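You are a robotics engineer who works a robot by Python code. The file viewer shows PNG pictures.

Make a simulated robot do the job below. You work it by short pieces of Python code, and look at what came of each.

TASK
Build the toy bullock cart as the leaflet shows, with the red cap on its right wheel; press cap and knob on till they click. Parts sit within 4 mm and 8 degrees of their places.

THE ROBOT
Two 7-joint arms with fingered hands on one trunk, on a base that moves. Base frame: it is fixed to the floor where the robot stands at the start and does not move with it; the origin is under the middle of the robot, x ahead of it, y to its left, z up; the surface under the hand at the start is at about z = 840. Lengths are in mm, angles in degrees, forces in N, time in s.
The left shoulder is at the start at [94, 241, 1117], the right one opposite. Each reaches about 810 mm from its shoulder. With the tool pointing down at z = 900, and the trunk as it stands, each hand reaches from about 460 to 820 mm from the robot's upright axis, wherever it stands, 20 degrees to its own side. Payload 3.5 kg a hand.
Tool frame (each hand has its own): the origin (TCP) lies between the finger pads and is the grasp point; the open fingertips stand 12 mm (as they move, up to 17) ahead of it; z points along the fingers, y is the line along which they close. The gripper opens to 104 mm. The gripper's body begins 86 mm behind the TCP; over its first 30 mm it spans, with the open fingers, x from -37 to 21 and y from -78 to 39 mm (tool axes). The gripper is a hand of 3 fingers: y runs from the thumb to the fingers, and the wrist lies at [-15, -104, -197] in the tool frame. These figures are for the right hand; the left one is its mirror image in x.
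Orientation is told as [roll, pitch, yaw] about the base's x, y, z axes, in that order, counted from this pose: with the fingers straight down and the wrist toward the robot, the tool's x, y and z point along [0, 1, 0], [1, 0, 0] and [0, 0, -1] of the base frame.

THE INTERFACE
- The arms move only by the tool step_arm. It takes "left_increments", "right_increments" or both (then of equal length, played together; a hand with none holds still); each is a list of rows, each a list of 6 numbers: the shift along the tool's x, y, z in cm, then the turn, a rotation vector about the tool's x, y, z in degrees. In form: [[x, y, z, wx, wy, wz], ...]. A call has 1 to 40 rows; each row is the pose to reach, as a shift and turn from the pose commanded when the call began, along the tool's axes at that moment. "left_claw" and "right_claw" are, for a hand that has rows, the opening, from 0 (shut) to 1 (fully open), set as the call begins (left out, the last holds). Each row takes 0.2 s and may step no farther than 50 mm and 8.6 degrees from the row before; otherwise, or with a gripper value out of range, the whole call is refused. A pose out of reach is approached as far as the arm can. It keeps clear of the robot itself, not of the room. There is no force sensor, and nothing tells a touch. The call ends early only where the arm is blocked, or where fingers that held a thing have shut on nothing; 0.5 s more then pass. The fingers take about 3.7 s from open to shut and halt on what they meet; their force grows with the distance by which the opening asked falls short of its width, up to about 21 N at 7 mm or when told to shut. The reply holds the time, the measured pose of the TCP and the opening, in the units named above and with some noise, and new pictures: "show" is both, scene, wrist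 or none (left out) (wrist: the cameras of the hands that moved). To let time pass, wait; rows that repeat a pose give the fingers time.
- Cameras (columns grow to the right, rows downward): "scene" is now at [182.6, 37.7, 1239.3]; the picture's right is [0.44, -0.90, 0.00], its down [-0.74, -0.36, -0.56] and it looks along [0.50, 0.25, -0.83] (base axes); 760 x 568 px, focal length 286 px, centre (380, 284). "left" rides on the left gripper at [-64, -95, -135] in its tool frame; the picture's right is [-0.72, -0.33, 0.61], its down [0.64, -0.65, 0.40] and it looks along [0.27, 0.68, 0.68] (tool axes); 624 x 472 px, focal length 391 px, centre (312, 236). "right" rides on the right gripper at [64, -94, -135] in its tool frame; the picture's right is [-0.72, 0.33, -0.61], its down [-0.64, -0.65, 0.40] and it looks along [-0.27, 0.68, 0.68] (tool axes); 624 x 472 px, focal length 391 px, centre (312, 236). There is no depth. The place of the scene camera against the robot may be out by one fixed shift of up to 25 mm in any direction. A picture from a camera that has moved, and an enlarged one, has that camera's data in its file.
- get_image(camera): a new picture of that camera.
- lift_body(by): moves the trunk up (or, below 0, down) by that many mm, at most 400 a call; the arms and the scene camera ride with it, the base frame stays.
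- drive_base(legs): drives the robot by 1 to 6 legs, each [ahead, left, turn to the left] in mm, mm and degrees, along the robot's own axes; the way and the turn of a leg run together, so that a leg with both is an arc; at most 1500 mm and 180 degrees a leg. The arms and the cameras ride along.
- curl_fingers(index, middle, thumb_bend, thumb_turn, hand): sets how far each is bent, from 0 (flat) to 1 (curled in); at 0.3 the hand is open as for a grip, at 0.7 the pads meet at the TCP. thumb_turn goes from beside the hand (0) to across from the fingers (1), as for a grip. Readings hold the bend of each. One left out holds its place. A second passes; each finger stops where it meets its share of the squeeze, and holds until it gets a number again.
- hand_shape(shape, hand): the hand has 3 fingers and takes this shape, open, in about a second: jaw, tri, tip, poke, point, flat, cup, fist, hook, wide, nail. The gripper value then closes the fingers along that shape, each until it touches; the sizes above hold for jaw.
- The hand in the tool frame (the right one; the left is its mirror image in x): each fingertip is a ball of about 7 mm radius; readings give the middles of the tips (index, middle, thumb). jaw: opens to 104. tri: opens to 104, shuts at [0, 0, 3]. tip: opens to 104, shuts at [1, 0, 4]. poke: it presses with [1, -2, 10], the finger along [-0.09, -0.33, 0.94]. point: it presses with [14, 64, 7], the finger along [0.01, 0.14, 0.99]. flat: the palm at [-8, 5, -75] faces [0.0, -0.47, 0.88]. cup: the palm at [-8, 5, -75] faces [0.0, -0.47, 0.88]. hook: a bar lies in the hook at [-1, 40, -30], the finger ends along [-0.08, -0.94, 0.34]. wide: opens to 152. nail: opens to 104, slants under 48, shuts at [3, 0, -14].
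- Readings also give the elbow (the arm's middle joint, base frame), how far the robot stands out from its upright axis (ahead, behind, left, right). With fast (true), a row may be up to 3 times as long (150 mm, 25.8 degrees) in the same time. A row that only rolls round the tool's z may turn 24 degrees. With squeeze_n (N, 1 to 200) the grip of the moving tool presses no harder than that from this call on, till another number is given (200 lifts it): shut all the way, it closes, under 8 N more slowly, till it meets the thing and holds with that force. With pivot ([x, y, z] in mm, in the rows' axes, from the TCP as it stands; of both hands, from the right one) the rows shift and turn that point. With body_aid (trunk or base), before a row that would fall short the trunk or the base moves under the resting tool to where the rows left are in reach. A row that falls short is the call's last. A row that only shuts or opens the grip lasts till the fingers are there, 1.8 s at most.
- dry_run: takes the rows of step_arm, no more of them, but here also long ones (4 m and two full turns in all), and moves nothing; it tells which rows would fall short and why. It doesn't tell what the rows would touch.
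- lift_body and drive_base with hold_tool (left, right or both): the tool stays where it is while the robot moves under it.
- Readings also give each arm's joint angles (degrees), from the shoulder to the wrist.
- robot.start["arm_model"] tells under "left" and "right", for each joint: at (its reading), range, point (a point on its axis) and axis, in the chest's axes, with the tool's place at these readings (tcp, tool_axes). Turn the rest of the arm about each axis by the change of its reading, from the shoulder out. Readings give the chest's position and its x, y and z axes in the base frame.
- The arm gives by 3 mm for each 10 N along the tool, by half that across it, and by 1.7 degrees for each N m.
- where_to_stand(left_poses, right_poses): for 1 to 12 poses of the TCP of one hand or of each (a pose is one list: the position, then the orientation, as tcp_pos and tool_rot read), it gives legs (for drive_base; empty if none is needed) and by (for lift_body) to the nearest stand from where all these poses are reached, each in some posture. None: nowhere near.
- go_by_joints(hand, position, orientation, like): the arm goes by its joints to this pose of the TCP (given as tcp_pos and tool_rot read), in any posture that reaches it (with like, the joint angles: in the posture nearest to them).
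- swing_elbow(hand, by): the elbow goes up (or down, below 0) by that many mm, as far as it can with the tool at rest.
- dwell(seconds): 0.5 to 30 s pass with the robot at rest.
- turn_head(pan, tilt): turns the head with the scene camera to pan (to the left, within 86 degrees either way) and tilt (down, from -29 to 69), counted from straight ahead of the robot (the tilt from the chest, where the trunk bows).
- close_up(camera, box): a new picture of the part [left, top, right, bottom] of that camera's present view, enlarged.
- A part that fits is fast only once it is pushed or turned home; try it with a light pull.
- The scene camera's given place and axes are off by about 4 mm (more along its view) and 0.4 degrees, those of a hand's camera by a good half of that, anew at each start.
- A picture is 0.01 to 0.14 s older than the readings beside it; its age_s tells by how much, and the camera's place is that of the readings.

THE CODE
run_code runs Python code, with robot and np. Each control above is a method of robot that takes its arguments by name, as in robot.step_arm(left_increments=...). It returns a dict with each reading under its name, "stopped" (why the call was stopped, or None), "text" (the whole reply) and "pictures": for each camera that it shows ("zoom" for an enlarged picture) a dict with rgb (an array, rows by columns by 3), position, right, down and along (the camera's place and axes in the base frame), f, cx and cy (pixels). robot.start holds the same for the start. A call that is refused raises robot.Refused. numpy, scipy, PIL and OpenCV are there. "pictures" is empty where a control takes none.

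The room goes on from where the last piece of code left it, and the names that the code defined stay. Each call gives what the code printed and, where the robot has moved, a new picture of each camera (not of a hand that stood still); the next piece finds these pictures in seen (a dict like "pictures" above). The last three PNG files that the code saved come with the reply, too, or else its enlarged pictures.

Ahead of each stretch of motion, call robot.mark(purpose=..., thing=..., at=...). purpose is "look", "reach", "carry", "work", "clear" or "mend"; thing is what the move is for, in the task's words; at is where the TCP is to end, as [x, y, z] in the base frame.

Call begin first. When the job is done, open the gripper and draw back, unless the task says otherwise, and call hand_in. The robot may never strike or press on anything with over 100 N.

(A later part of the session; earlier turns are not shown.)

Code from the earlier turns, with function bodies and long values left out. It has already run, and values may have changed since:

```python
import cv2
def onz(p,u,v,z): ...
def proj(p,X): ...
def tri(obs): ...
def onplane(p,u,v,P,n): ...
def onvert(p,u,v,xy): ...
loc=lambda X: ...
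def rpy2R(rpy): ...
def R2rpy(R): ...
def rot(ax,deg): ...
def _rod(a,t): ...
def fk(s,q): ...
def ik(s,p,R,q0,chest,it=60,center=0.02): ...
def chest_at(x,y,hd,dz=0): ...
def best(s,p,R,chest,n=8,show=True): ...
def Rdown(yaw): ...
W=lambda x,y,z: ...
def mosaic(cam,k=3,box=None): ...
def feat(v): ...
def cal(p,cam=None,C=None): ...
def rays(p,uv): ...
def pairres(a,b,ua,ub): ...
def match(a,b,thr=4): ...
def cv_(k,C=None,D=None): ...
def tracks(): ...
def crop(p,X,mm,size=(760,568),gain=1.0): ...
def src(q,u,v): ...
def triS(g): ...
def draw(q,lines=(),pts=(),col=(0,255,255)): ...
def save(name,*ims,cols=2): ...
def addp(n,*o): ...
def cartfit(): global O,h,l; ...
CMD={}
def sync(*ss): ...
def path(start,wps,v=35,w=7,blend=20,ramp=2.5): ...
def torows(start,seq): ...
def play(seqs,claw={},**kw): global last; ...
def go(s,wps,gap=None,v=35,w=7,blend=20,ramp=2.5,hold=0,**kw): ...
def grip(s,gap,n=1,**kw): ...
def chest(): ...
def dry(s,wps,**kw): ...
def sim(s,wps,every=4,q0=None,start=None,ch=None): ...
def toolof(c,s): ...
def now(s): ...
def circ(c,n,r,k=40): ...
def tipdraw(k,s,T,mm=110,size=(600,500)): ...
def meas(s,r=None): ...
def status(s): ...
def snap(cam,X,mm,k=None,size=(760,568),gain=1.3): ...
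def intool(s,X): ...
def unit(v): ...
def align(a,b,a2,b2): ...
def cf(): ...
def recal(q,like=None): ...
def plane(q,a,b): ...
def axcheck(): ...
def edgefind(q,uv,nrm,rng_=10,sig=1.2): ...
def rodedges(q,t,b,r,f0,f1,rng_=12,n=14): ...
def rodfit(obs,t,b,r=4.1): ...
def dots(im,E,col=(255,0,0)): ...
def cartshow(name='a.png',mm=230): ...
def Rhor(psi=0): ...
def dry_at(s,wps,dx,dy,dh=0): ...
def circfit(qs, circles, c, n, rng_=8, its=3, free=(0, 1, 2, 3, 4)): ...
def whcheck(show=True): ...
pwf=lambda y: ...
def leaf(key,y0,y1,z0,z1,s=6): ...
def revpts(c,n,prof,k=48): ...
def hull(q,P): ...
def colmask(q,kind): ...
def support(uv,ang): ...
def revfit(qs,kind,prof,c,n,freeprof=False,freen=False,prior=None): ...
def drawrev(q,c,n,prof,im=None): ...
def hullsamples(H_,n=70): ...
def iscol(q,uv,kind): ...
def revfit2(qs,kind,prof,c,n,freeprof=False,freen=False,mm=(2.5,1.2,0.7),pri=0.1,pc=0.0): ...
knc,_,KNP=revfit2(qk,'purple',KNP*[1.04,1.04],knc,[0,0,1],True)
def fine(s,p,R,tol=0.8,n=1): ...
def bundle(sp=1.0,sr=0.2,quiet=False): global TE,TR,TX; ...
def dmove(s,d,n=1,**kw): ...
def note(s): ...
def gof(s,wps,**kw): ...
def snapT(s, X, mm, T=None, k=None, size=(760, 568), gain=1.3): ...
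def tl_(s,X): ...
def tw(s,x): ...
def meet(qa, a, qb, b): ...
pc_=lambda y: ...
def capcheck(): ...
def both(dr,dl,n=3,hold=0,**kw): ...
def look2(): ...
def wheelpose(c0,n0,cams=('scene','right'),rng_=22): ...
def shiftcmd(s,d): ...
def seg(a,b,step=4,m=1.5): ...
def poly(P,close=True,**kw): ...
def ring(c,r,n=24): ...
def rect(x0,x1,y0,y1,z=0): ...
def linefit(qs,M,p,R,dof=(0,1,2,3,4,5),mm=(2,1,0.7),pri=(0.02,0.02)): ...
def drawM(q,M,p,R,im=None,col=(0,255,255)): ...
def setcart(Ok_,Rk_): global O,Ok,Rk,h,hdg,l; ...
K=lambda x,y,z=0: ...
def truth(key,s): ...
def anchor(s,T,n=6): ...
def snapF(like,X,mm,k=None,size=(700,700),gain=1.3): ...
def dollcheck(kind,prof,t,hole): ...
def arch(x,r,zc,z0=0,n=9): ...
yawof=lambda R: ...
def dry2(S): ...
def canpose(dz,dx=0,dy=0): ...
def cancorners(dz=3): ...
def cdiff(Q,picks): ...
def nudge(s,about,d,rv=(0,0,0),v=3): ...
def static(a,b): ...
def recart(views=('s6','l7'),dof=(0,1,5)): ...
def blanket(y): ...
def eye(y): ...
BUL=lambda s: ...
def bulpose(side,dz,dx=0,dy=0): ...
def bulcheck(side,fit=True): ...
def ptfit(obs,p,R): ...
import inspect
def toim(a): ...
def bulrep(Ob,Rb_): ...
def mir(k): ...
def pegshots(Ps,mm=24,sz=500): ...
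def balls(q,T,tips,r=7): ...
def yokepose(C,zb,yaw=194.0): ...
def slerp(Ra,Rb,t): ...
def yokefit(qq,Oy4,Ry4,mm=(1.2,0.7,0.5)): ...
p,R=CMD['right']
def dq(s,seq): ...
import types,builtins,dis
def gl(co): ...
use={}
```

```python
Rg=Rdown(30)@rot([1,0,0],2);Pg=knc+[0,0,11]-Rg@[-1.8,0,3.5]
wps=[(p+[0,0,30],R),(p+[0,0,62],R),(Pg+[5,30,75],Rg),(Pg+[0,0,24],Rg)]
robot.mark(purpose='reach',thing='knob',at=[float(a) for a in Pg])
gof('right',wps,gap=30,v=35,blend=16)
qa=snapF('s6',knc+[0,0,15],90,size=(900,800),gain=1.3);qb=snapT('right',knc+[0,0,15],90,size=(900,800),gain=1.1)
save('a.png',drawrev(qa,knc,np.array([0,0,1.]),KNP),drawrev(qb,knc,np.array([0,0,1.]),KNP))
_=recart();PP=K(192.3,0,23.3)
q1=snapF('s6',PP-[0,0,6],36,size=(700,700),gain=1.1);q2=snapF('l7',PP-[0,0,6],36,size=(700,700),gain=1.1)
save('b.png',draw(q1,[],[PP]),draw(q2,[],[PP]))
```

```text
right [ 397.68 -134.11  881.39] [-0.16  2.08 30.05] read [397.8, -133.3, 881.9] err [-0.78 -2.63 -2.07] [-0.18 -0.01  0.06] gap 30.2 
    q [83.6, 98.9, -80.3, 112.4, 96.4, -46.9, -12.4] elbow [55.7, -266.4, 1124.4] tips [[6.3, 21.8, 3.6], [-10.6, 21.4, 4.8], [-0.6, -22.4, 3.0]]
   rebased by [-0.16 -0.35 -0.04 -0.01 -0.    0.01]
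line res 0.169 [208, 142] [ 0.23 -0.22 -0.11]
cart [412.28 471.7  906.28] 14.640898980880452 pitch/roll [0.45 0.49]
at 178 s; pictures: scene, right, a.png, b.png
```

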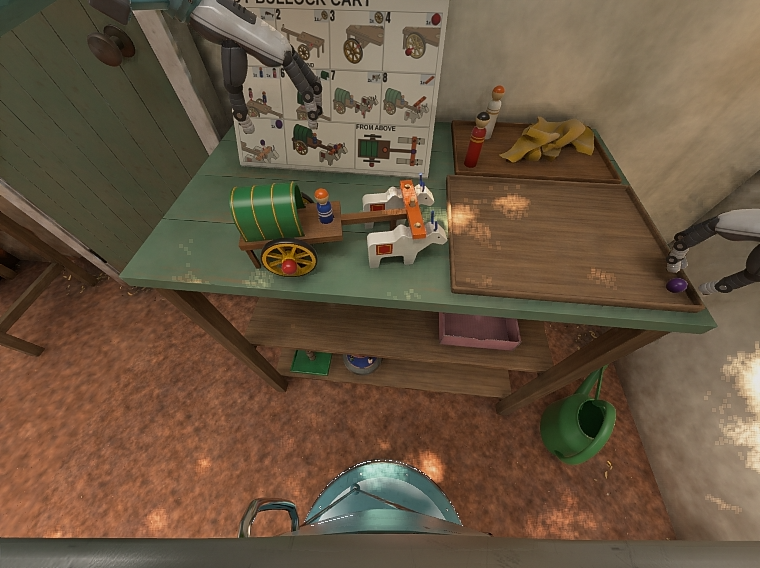

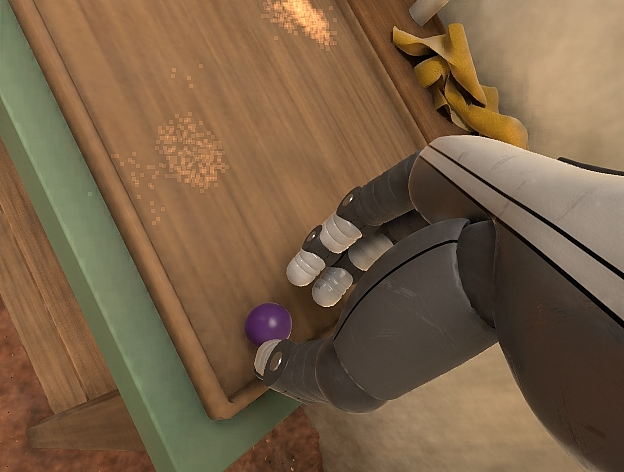

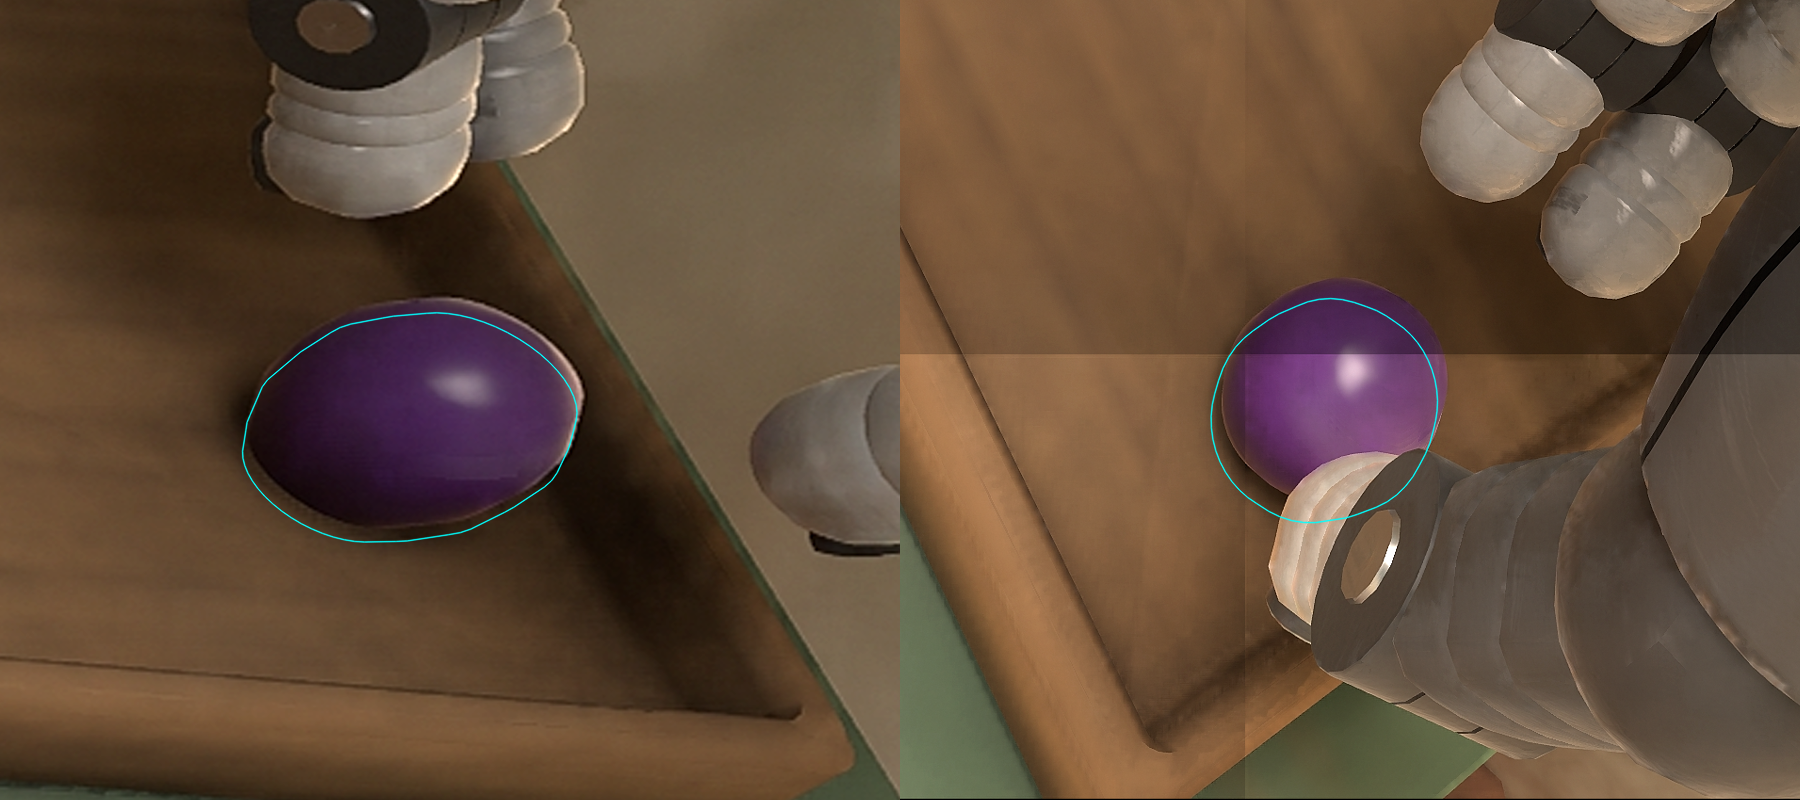

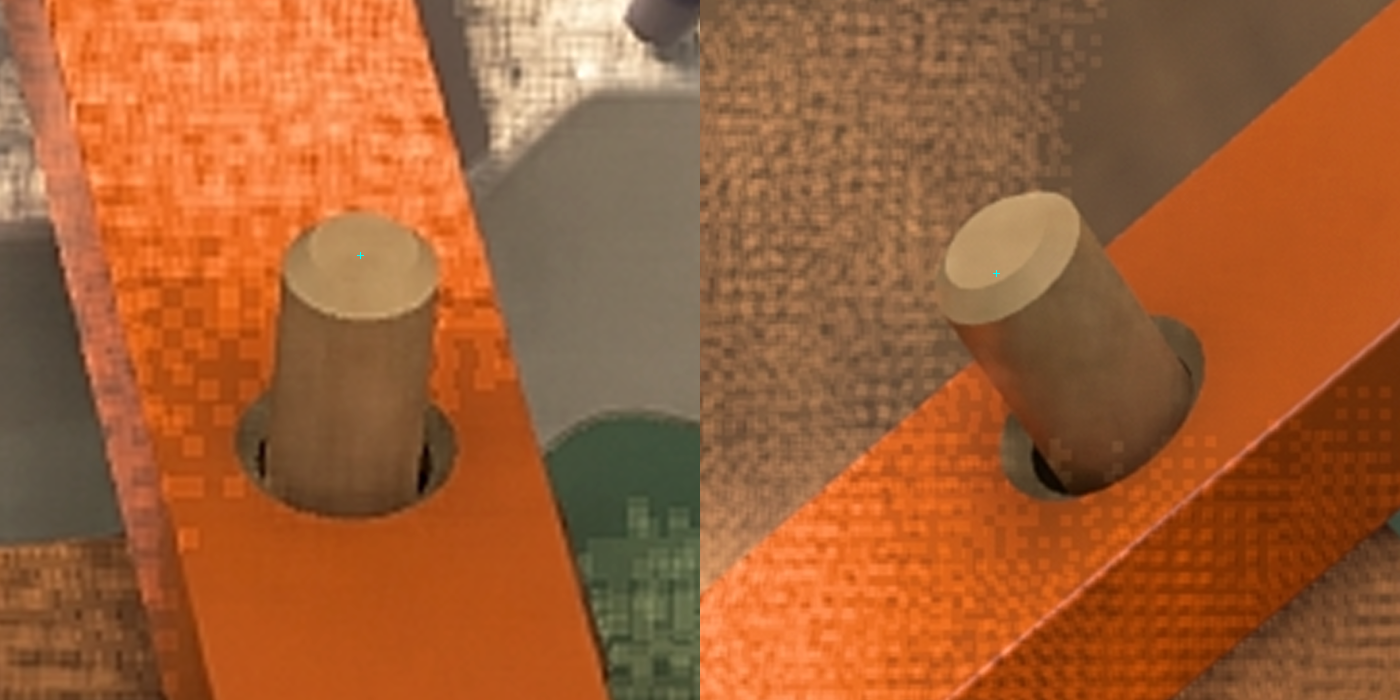

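```python
PT,e=tri([(q1,363,249),(q2,295,244)]);PR,e2=tri([(q1,360,269),(q2,309,258)]);YH,e3=tri([(q1,346,444),(q2,403,408)])
print('peg top',PT,e,'ring',PR,e2,'yoke hole',YH,e3)
Z=np.array([0,0,1.])
ka,_,_=revfit2([qb],'purple',KNP,knc+[1,0,2],Z,pc=0.05);print(ka)
kb,_,_=revfit2([qa],'purple',KNP,knc+[1.5,0,0],Z,pc=0.05);print(kb)
def slide(q,c,z): d=c+[0,0,10]-q['position'];return q['position']+d*(z+10-q['position'][2])/d[2]-[0,0,10]
print('hand',slide(qb,ka,846.7),'scene',slide(qa,kb,845))
kc=slide(qb,ka,846.7)
print([ (onz(qb,u,v,846.7+7)-kc).round(1) for u,v in [(248,740),(100,440),(272,752),(405,650)]])
```

```text
peg top [459.83 285.62 932.41] [0.19, 0.19] ring [459.66 285.67 931.25] [0.16, 0.16] yoke hole [460.15 285.4  919.55] [0.11, 0.11]
rev res 0.035 [53]
[ 400.35 -131.62  846.59]
rev res 0.079 [55]
[ 400.6  -133.69  845.88]
hand [ 400.28 -131.61  846.7 ] scene [ 401.32 -134.69  845.  ]
[array([-31.7, -19.3,   7. ]), array([-32.6,  10.5,   7. ]), array([-30.1, -21.4,   7. ]), array([-13.7, -20.6,   7. ])]
at 178 s; pictures: none, as the robot has not moved
```

```python
Pg=kc+[0,0,10.8]-Rg@[-1.8,-0.3,3.5]
gof('right',[(Pg,Rg)],gap=26.8,v=9,ramp=2)
qa=snapF('s6',knc+[0,0,12],70,size=(900,800),gain=1.4);qb=snapT('right',kc+[0,0,12],70,size=(900,800),gain=1.1)
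save('a.png',drawrev(qa,slide(qa,kb,845),Z,KNP),drawrev(qb,kc,Z,KNP))
```

```text
right [ 400.03 -131.16  862.77] [-0.17  1.97 30.07] read [399.3, -130.5, 862.1] err [ 0.29 -1.32  1.78] [-0.13 -0.11  0.07] gap 23.9 
    q [81.6, 97.7, -82.1, 111.8, 94.7, -43.3, -12.1] elbow [61.6, -264.5, 1122.3] tips [[5.5, 19.6, 4.7], [-11.1, 20.9, 3.8], [0.0, -20.7, 3.4]]
   rebased by [ 0.11 -0.37  0.6  -0.05 -0.    0.01]
at 180 s; pictures: scene, right, a.png
```

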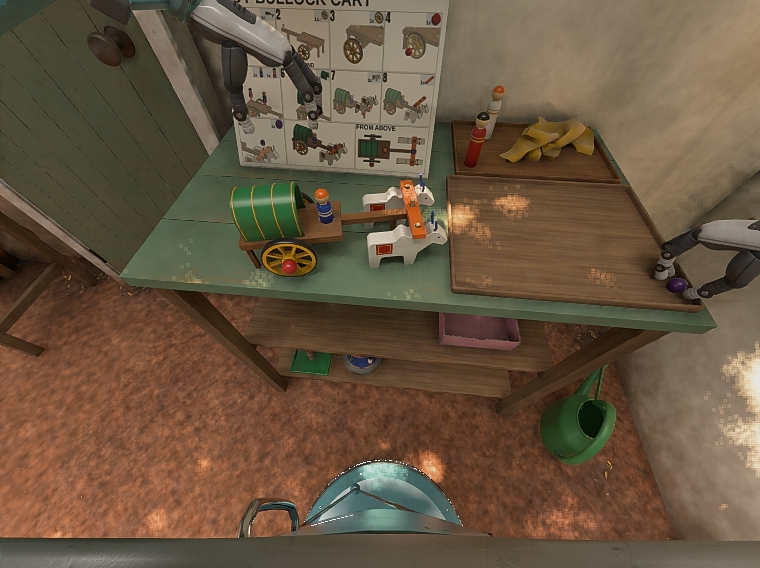

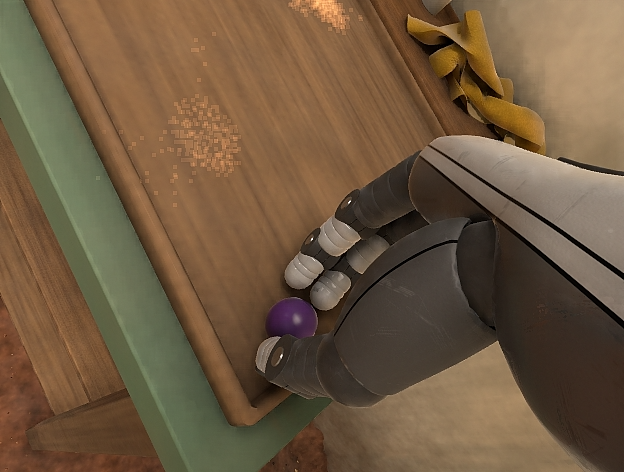

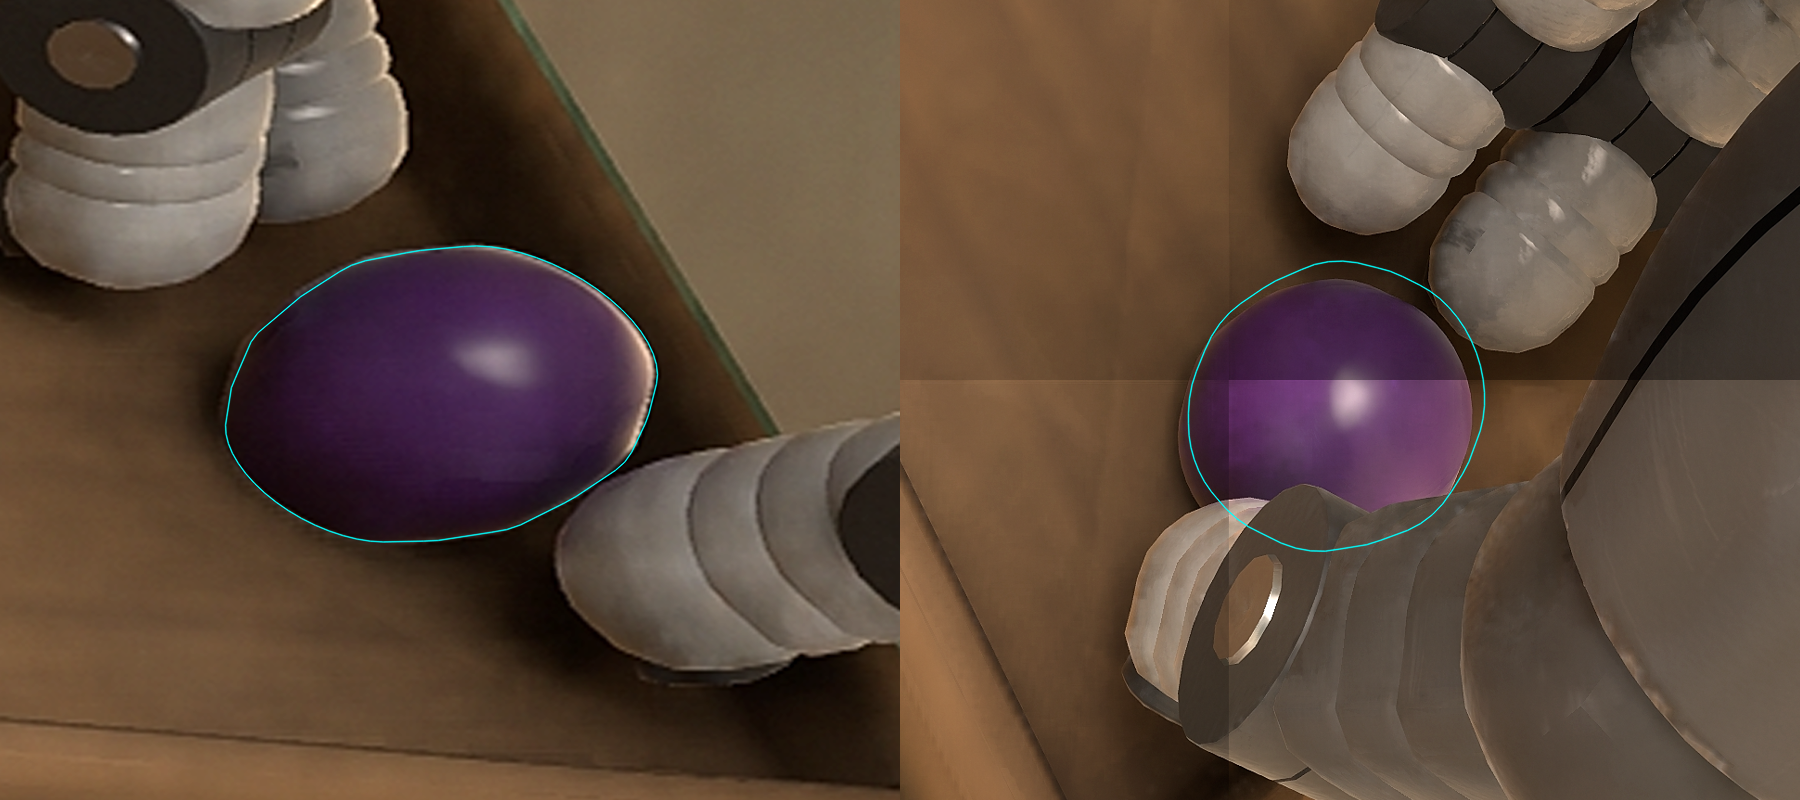

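```python
kd,_,_=revfit2([qb],'purple',KNP,kc-[0,0,2],Z,pc=0.05);print(kd,tl_('right',kd+[0,0,10]))
def avgnow(s,n=12):
    A=[now(s) for _ in range(n)];return np.mean([a[0] for a in A],0),np.std([a[0] for a in A],0)
print(avgnow('right'),CMD['right'][0])
for z in (844,845,846): print(z,slide(qb,kd,z),tl_('right',slide(qb,kd,z)+[0,0,10]))
qa=snapF('s6',knc+[0,0,12],130,size=(900,800),gain=1.6);qb2=snapT('right',kc+[0,0,12],130,size=(900,800),gain=1.2)
save('a.png',balls(qa,CMD['right'],[[5.5, 19.6, 4.7], [-11.1, 20.9, 3.8], [0.0, -20.7, 3.4]]),qb2)
```

```text
rev res 0.022 [43]
[ 400.01 -132.47  844.8 ] [-2.03 -0.74  6.83]
(array([ 400.03, -131.16,  862.77]), array([0., 0., 0.])) [ 399.85 -130.21  861.59]
844 [ 400.6  -132.54  844.  ] [-2.39 -0.24  7.61]
845 [ 399.86 -132.45  845.  ] [-1.94 -0.87  6.63]
846 [ 399.11 -132.36  846.  ] [-1.48 -1.51  5.65]
at 180 s; pictures: a.png
```

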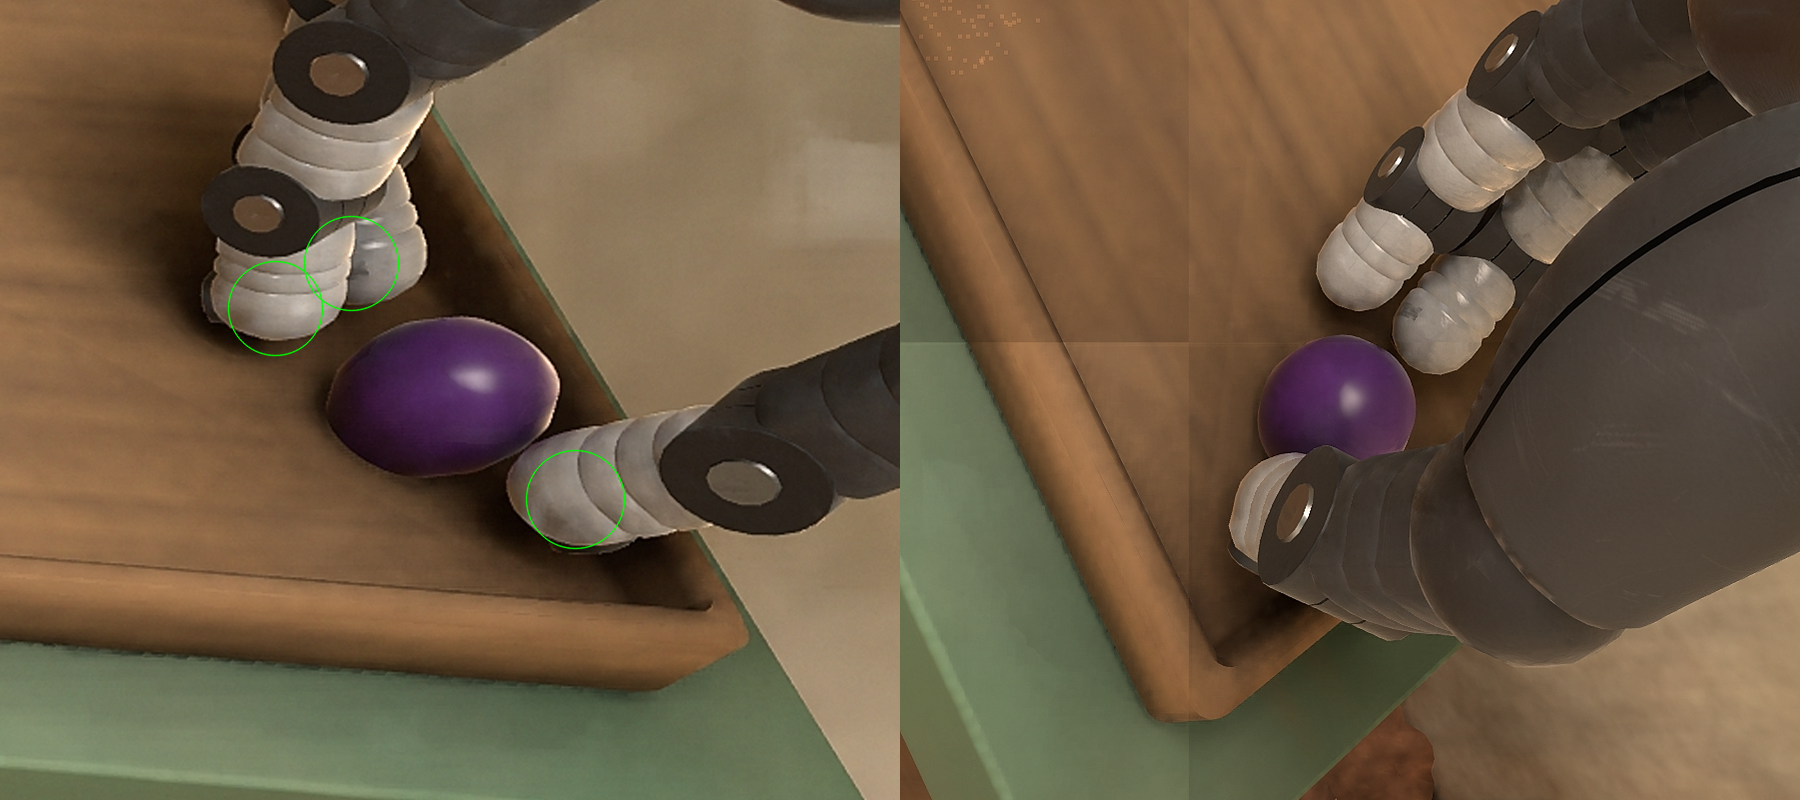

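```python
dmove('right',np.array([0,0,-2.6])+CMD['right'][1]@[0,-0.3,0],1)
grip('right',0,squeeze_n=12)
qa=snapF('s6',knc+[0,0,12],70,size=(900,800),gain=1.6);qb=snapT('right',kd+[0,0,12],70,size=(900,800),gain=1.2)
ke,_,_=revfit2([qb],'purple',KNP,kd,Z,pc=0.1);print(ke,tl_('right',ke+[0,0,10]))
save('a.png',drawrev(qa,slide(qa,kb,845),Z,KNP),drawrev(qb,kd,Z,KNP))
```

```text
right [ 400.47 -131.31  860.67] [-0.04  2.06 30.06] read [400.3, -130.1, 859.4] err [ 0.88 -0.95  1.67] [-0.01  0.04  0.05] gap 23.9 
    q [81.4, 97.6, -82.4, 111.7, 94.6, -42.8, -12.1] elbow [62.1, -264.5, 1124.1] tips [[5.5, 19.6, 4.7], [-11.1, 20.9, 3.8], [0.0, -20.7, 3.4]]
right [ 400.3  -131.33  860.52] [-0.03  2.09 30.07] read [400.2, -130.1, 859.2] err [ 0.71 -0.97  1.52] [-0.02  0.06  0.06] gap 13.2 
    q [81.3, 97.6, -82.4, 111.7, 94.6, -42.8, -12.1] elbow [62.1, -264.5, 1124.1] tips [[7.0, 12.2, 3.9], [-11.3, 13.7, 3.4], [-0.1, -15.0, 3.1]]
rev res 0.023 [39]
[ 402.35 -132.03  845.24] [-2.83  1.69  3.71]
at 182 s; pictures: scene, right, a.png
```

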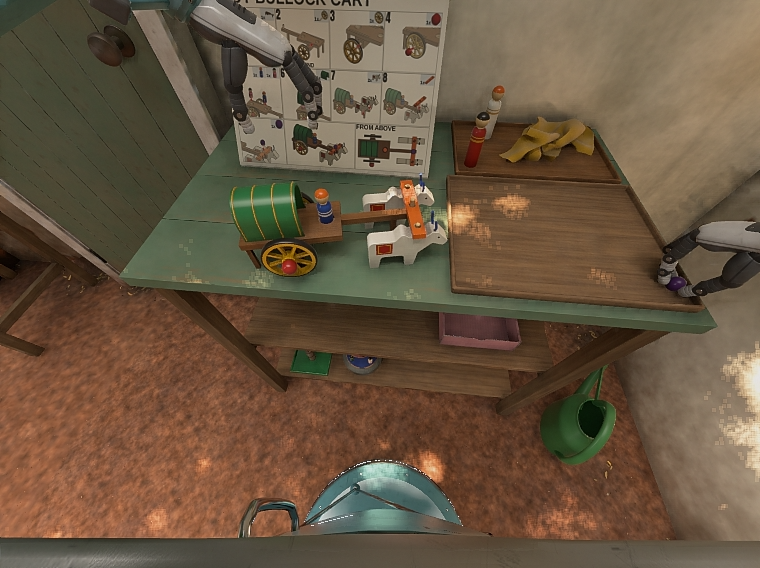

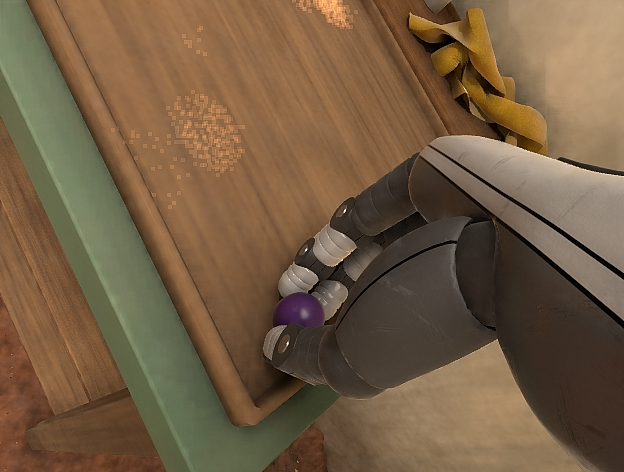

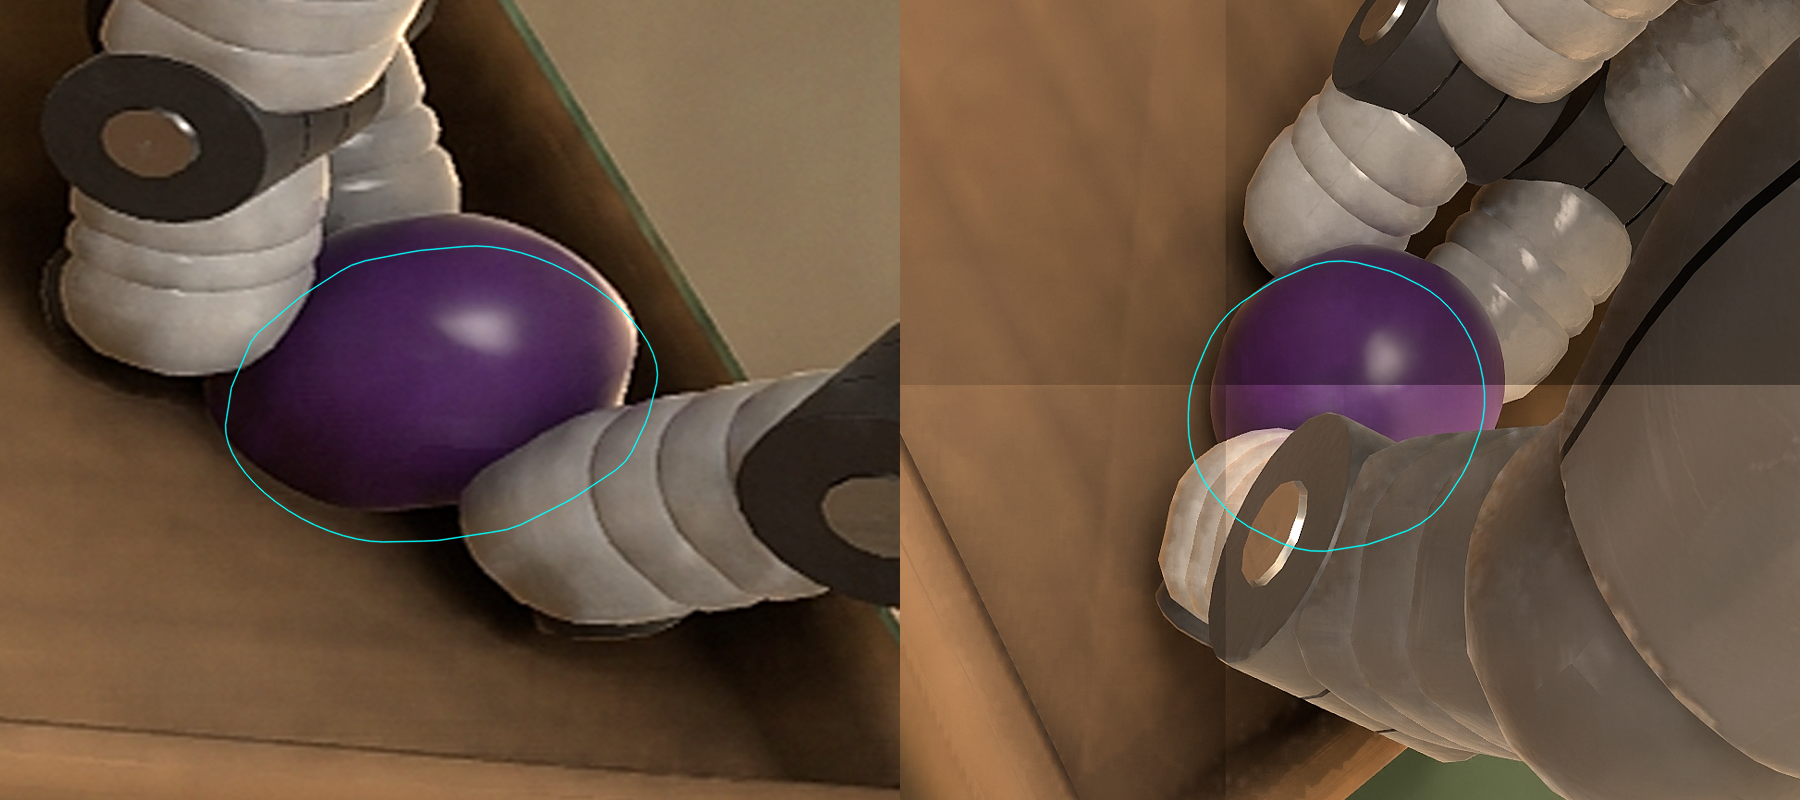

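```python
_c,_n,_=revfit2([qa],'purple',KNP,slide(qa,kb,845)+[2.3,1,0],Z,pc=0.1,freen=True,pri=0.02);print('tilt at pick',np.degrees(_n[:2]))
p,R=CMD['right'];k_t=R.T@(ke-[0,0,0.3]-p);k_n=R.T@Z
def knobpose(zb,d=(0,0,0)):
    R=CMD['right'][1];return np.r_[PT[:2],zb]+np.array(d)-R@k_t,R
T=knobpose(937)
wps=[(p+[0,0,25],R),(p+[8,70,90],R),(T[0]+[-5,-30,32],R),(T[0]+[0,0,14],R),T]
if dry2({'right':path(CMD['right'],wps,30,7,12)}):
    robot.mark(purpose='carry',thing='knob',at=[float(a) for a in knobpose(924)[0]])
    gof('right',wps,v=30,blend=12,ramp=3.5)
    def knobcheck(mm=50):
        c0=tw('right',k_t);X=c0+[0,0,4]
        return [snapF('s6',X,mm,size=(600,700),gain=1.4),snapF('l7',X,mm,size=(600,700),gain=1.3),snapT('right',X,mm,size=(600,700),gain=1.2)],c0
    qq,c0=knobcheck()
    save('a.png',*[drawrev(q,c0,Z,KNP,draw(q,[],[PT,YH])) for q in qq],cols=3)
```

```text
rev res 0.051 [36]
tilt at pick [ 1.  -2.2]
19 every row is in reach
right [457.15 288.44 950.51] [ 0.13  1.78 30.05] read [457.6, 287.3, 951.3] err [ 0.08  1.15 -0.55] [ 0.27 -0.12  0.04] gap 10.3 
    q [98.6, 27.9, -79.3, 105.2, 61.3, -78.6, 54.5] elbow [324.4, -43.6, 1104.1] tips [[5.8, 9.1, 5.1], [-11.1, 14.8, 5.0], [-1.1, -13.1, 3.5]]
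   rebased by [ 0.21  0.2  -0.1   0.01 -0.02  0.01]
at 186 s; pictures: scene, right, a.png
```

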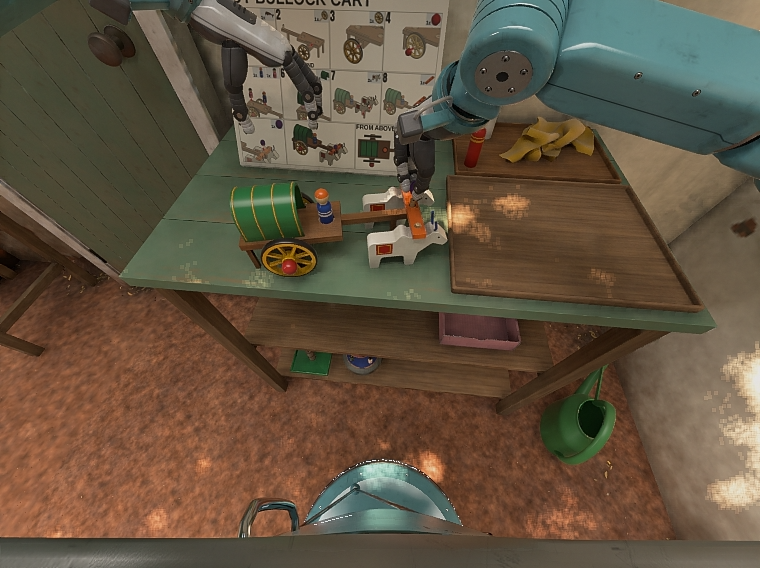

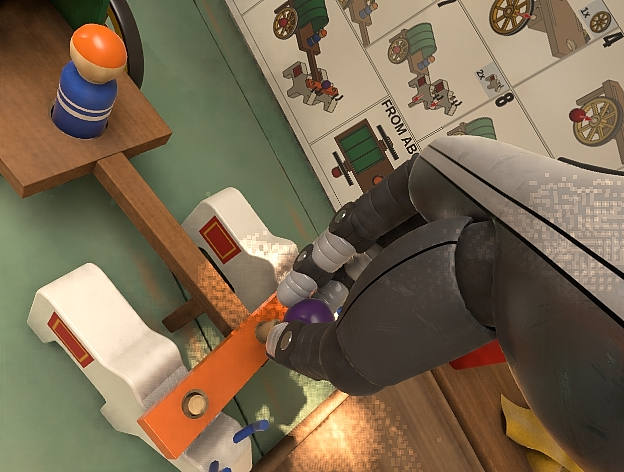

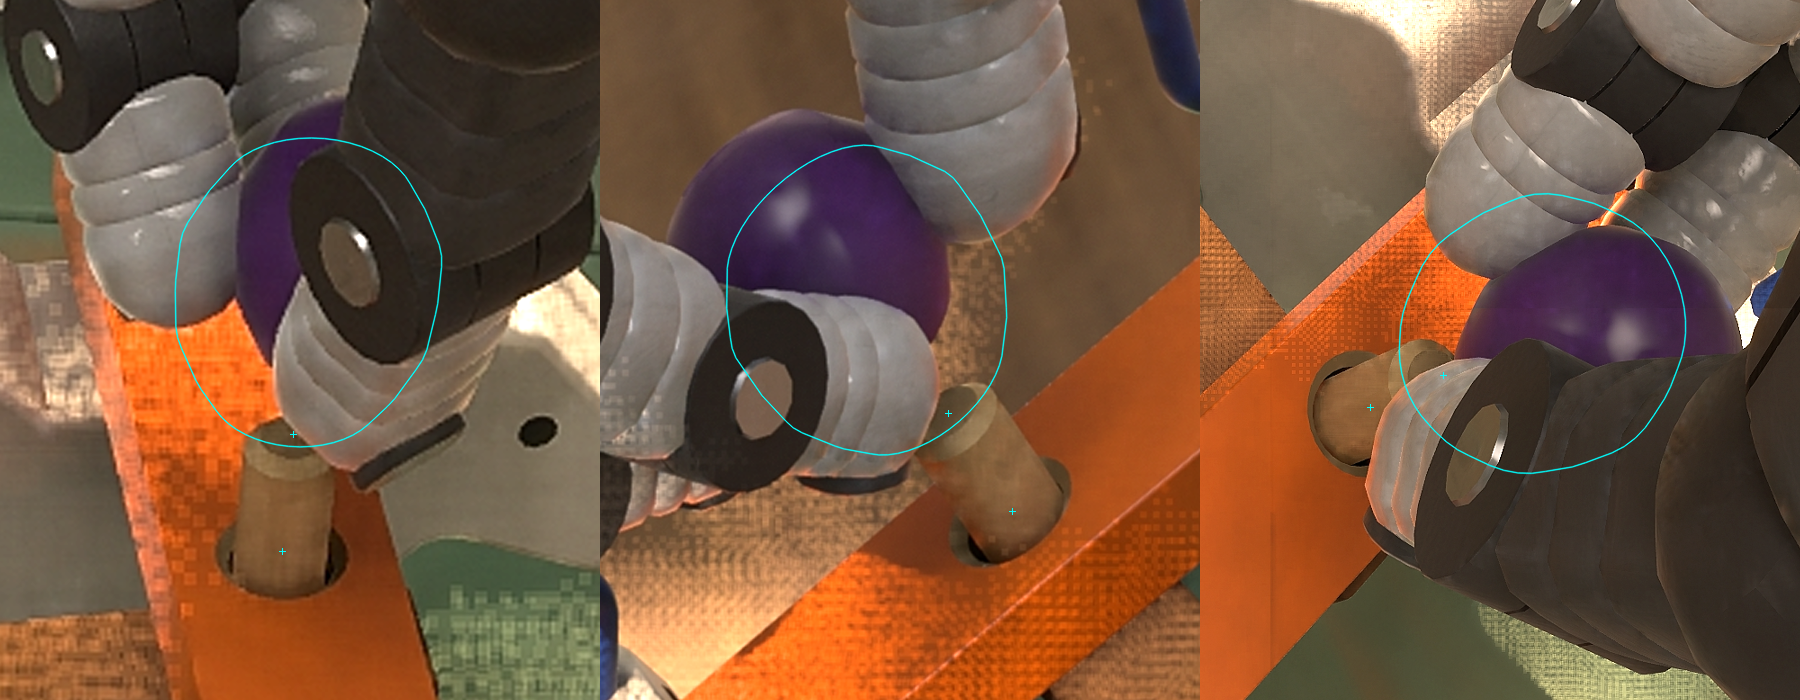

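```python
c1=c0+CMD['right'][1]@[-5,0,0]
X=c1+[0,0,8]
qq=[snapF('s6',X,40,size=(600,700),gain=1.6),snapF('l7',X,40,size=(600,700),gain=1.6),snapT('right',X,40,size=(600,700),gain=1.4)]
for sub in ([0,1],[1,2],[0,1,2]):
    c2,_,_=revfit2([qq[i] for i in sub],'purple',KNP,c1,Z,pc=0.02);print(sub,c2,tl_('right',c2+[0,0,10]),c2-PT)
c3,n3,_=revfit2(qq[:2],'purple',KNP,c2,Z,pc=0.02,freen=True,pri=0.02);print(c3,np.degrees(n3[:2]))
save('a.png',*[drawrev(q,c2,Z,KNP,draw(q,[],[PT,YH])) for q in qq],cols=3)
save('b.png',snapF('l7',c2+[0,0,10],30,size=(900,900),gain=2.0),snapT('right',c2+[0,0,10],30,size=(900,900),gain=1.8))
```

```text
rev res 0.088 [22, 38]
[0, 1] [462.88 281.28 939.92] [-8.18  1.79  0.99] [ 3.05 -4.34  7.51]
rev res 0.109 [36, 26]
[1, 2] [462.8  281.08 939.73] [-8.31  1.63  1.19] [ 2.97 -4.53  7.32]
rev res 0.125 [21, 36, 22]
[0, 1, 2] [462.82 281.23 939.86] [-8.19  1.71  1.06] [ 2.99 -4.39  7.45]
rev res 0.101 [22, 39]
[461.8  282.27 940.26] [ 6.93 -5.74]
at 186 s; pictures: a.png, b.png
```

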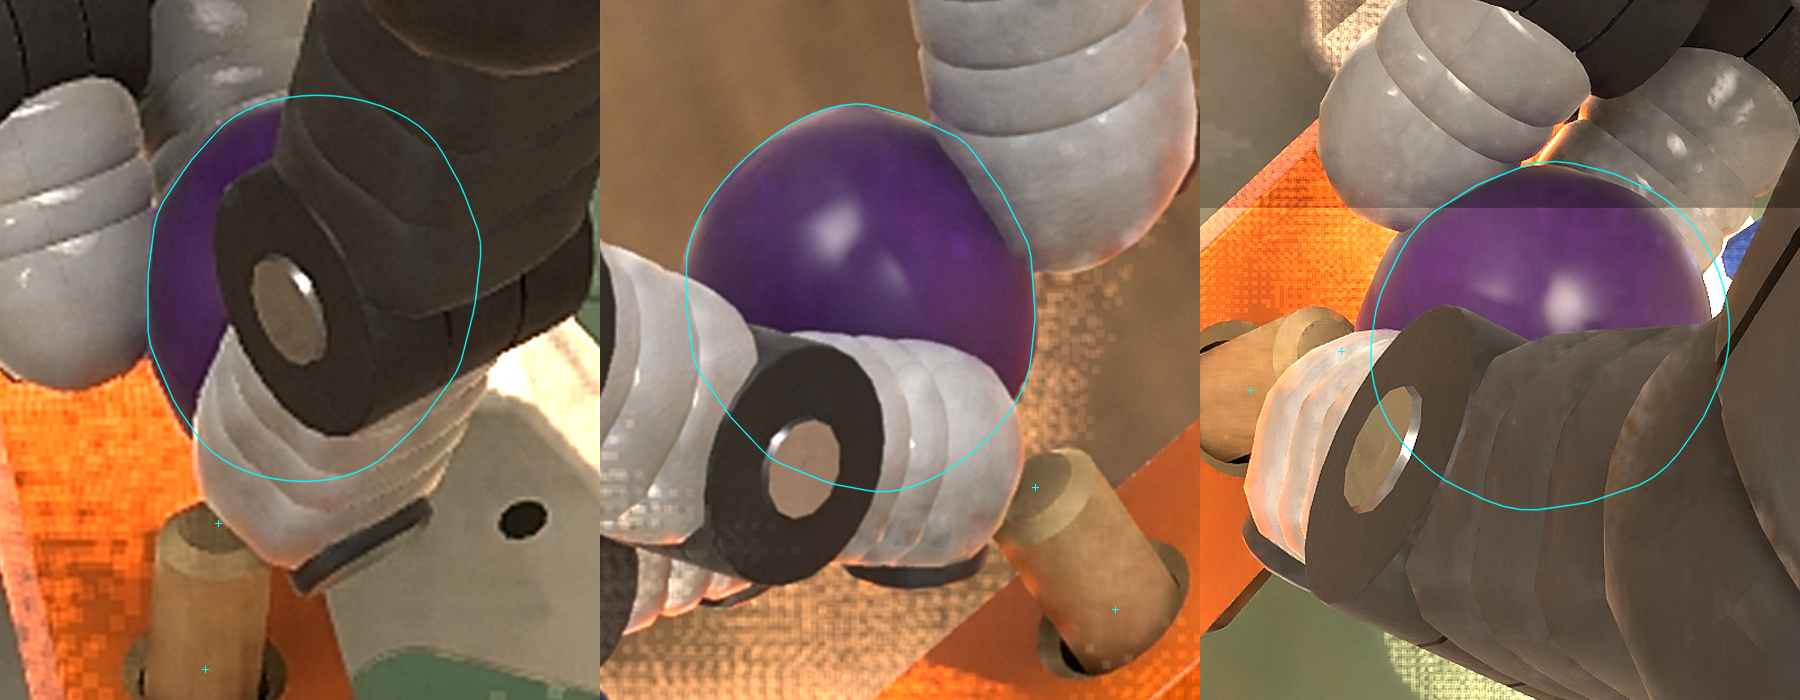

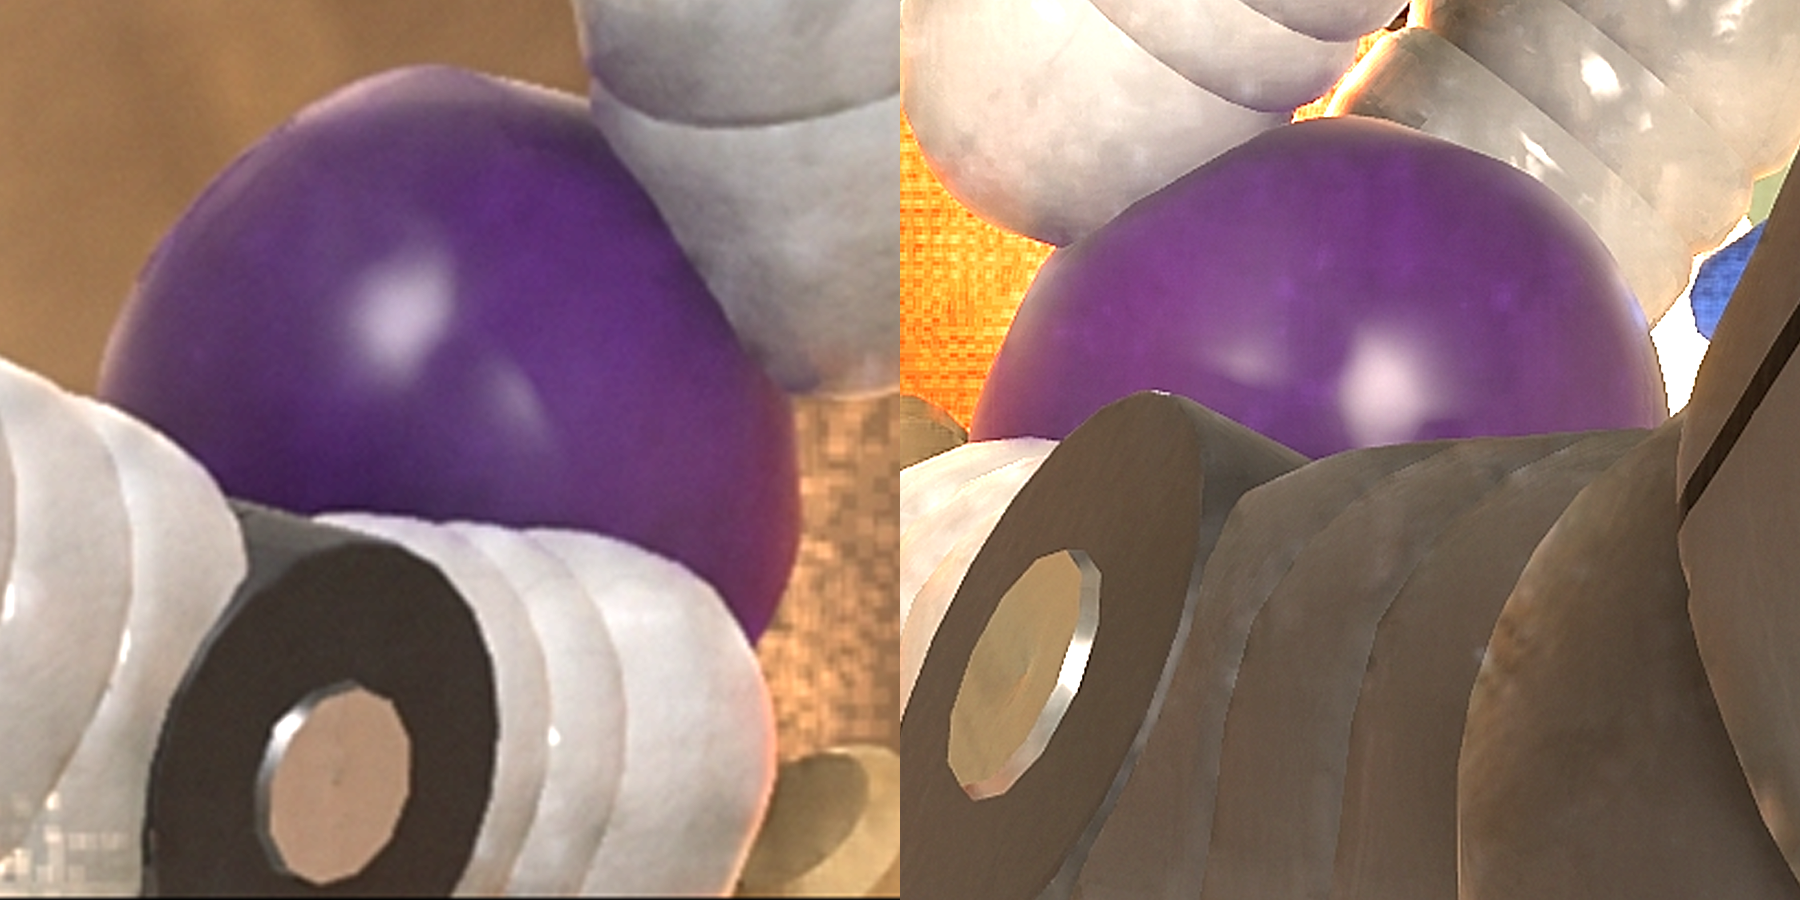

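```python
def rectify(key,X,mm=32,sz=600,gain=1.8):
    p=cv_(key);d=X-p['position'];D_=np.linalg.norm(d);a=d/D_;r=unit(np.cross(a,[0,0,1]));dn=np.cross(a,r)
    q=dict(position=p['position'],right=r,down=dn,along=a,f=sz/mm*D_,cx=sz/2,cy=sz/2,key=key)
    uu,vv=np.meshgrid(np.arange(sz)+.5,np.arange(sz)+.5);P=p['position']+D_*(a+((uu-sz/2)/q['f'])[...,None]*r+((vv-sz/2)/q['f'])[...,None]*dn)
    m=(proj(p,P.reshape(-1,3)).reshape(sz,sz,2)-.5).astype(np.float32)
    q['rgb']=np.clip(cv2.remap(p['rgb'],m[...,0],m[...,1],cv2.INTER_CUBIC)*float(gain),0,255).astype(np.uint8);q['elev']=np.degrees(np.arcsin(-a[2]));return q
ks=slide(crop('s_220',knc,50),kb,845)
Q=[rectify('s_220',ks+[0,0,10]),rectify('r_215',kc+[0,0,10]),rectify('r_221',kd+[0,0,10]),rectify('l_230',c2+[0,0,10]),rectify('r_231',c2+[-0.6,1,9.2]),rectify('s_229',c2+[0,0,10])]
print([round(q['elev']) for q in Q])
def cc(q,r=11):
    im=q['rgb'].copy();cv2.circle(im,(300,300),int(r*600/32),(0,255,0),1,cv2.LINE_AA);return im
save('a.png',*[cc(q) for q in Q],cols=3)
```

```text
[35, 56, 53, 35, 51, 37]
at 186 s; pictures: a.png
```

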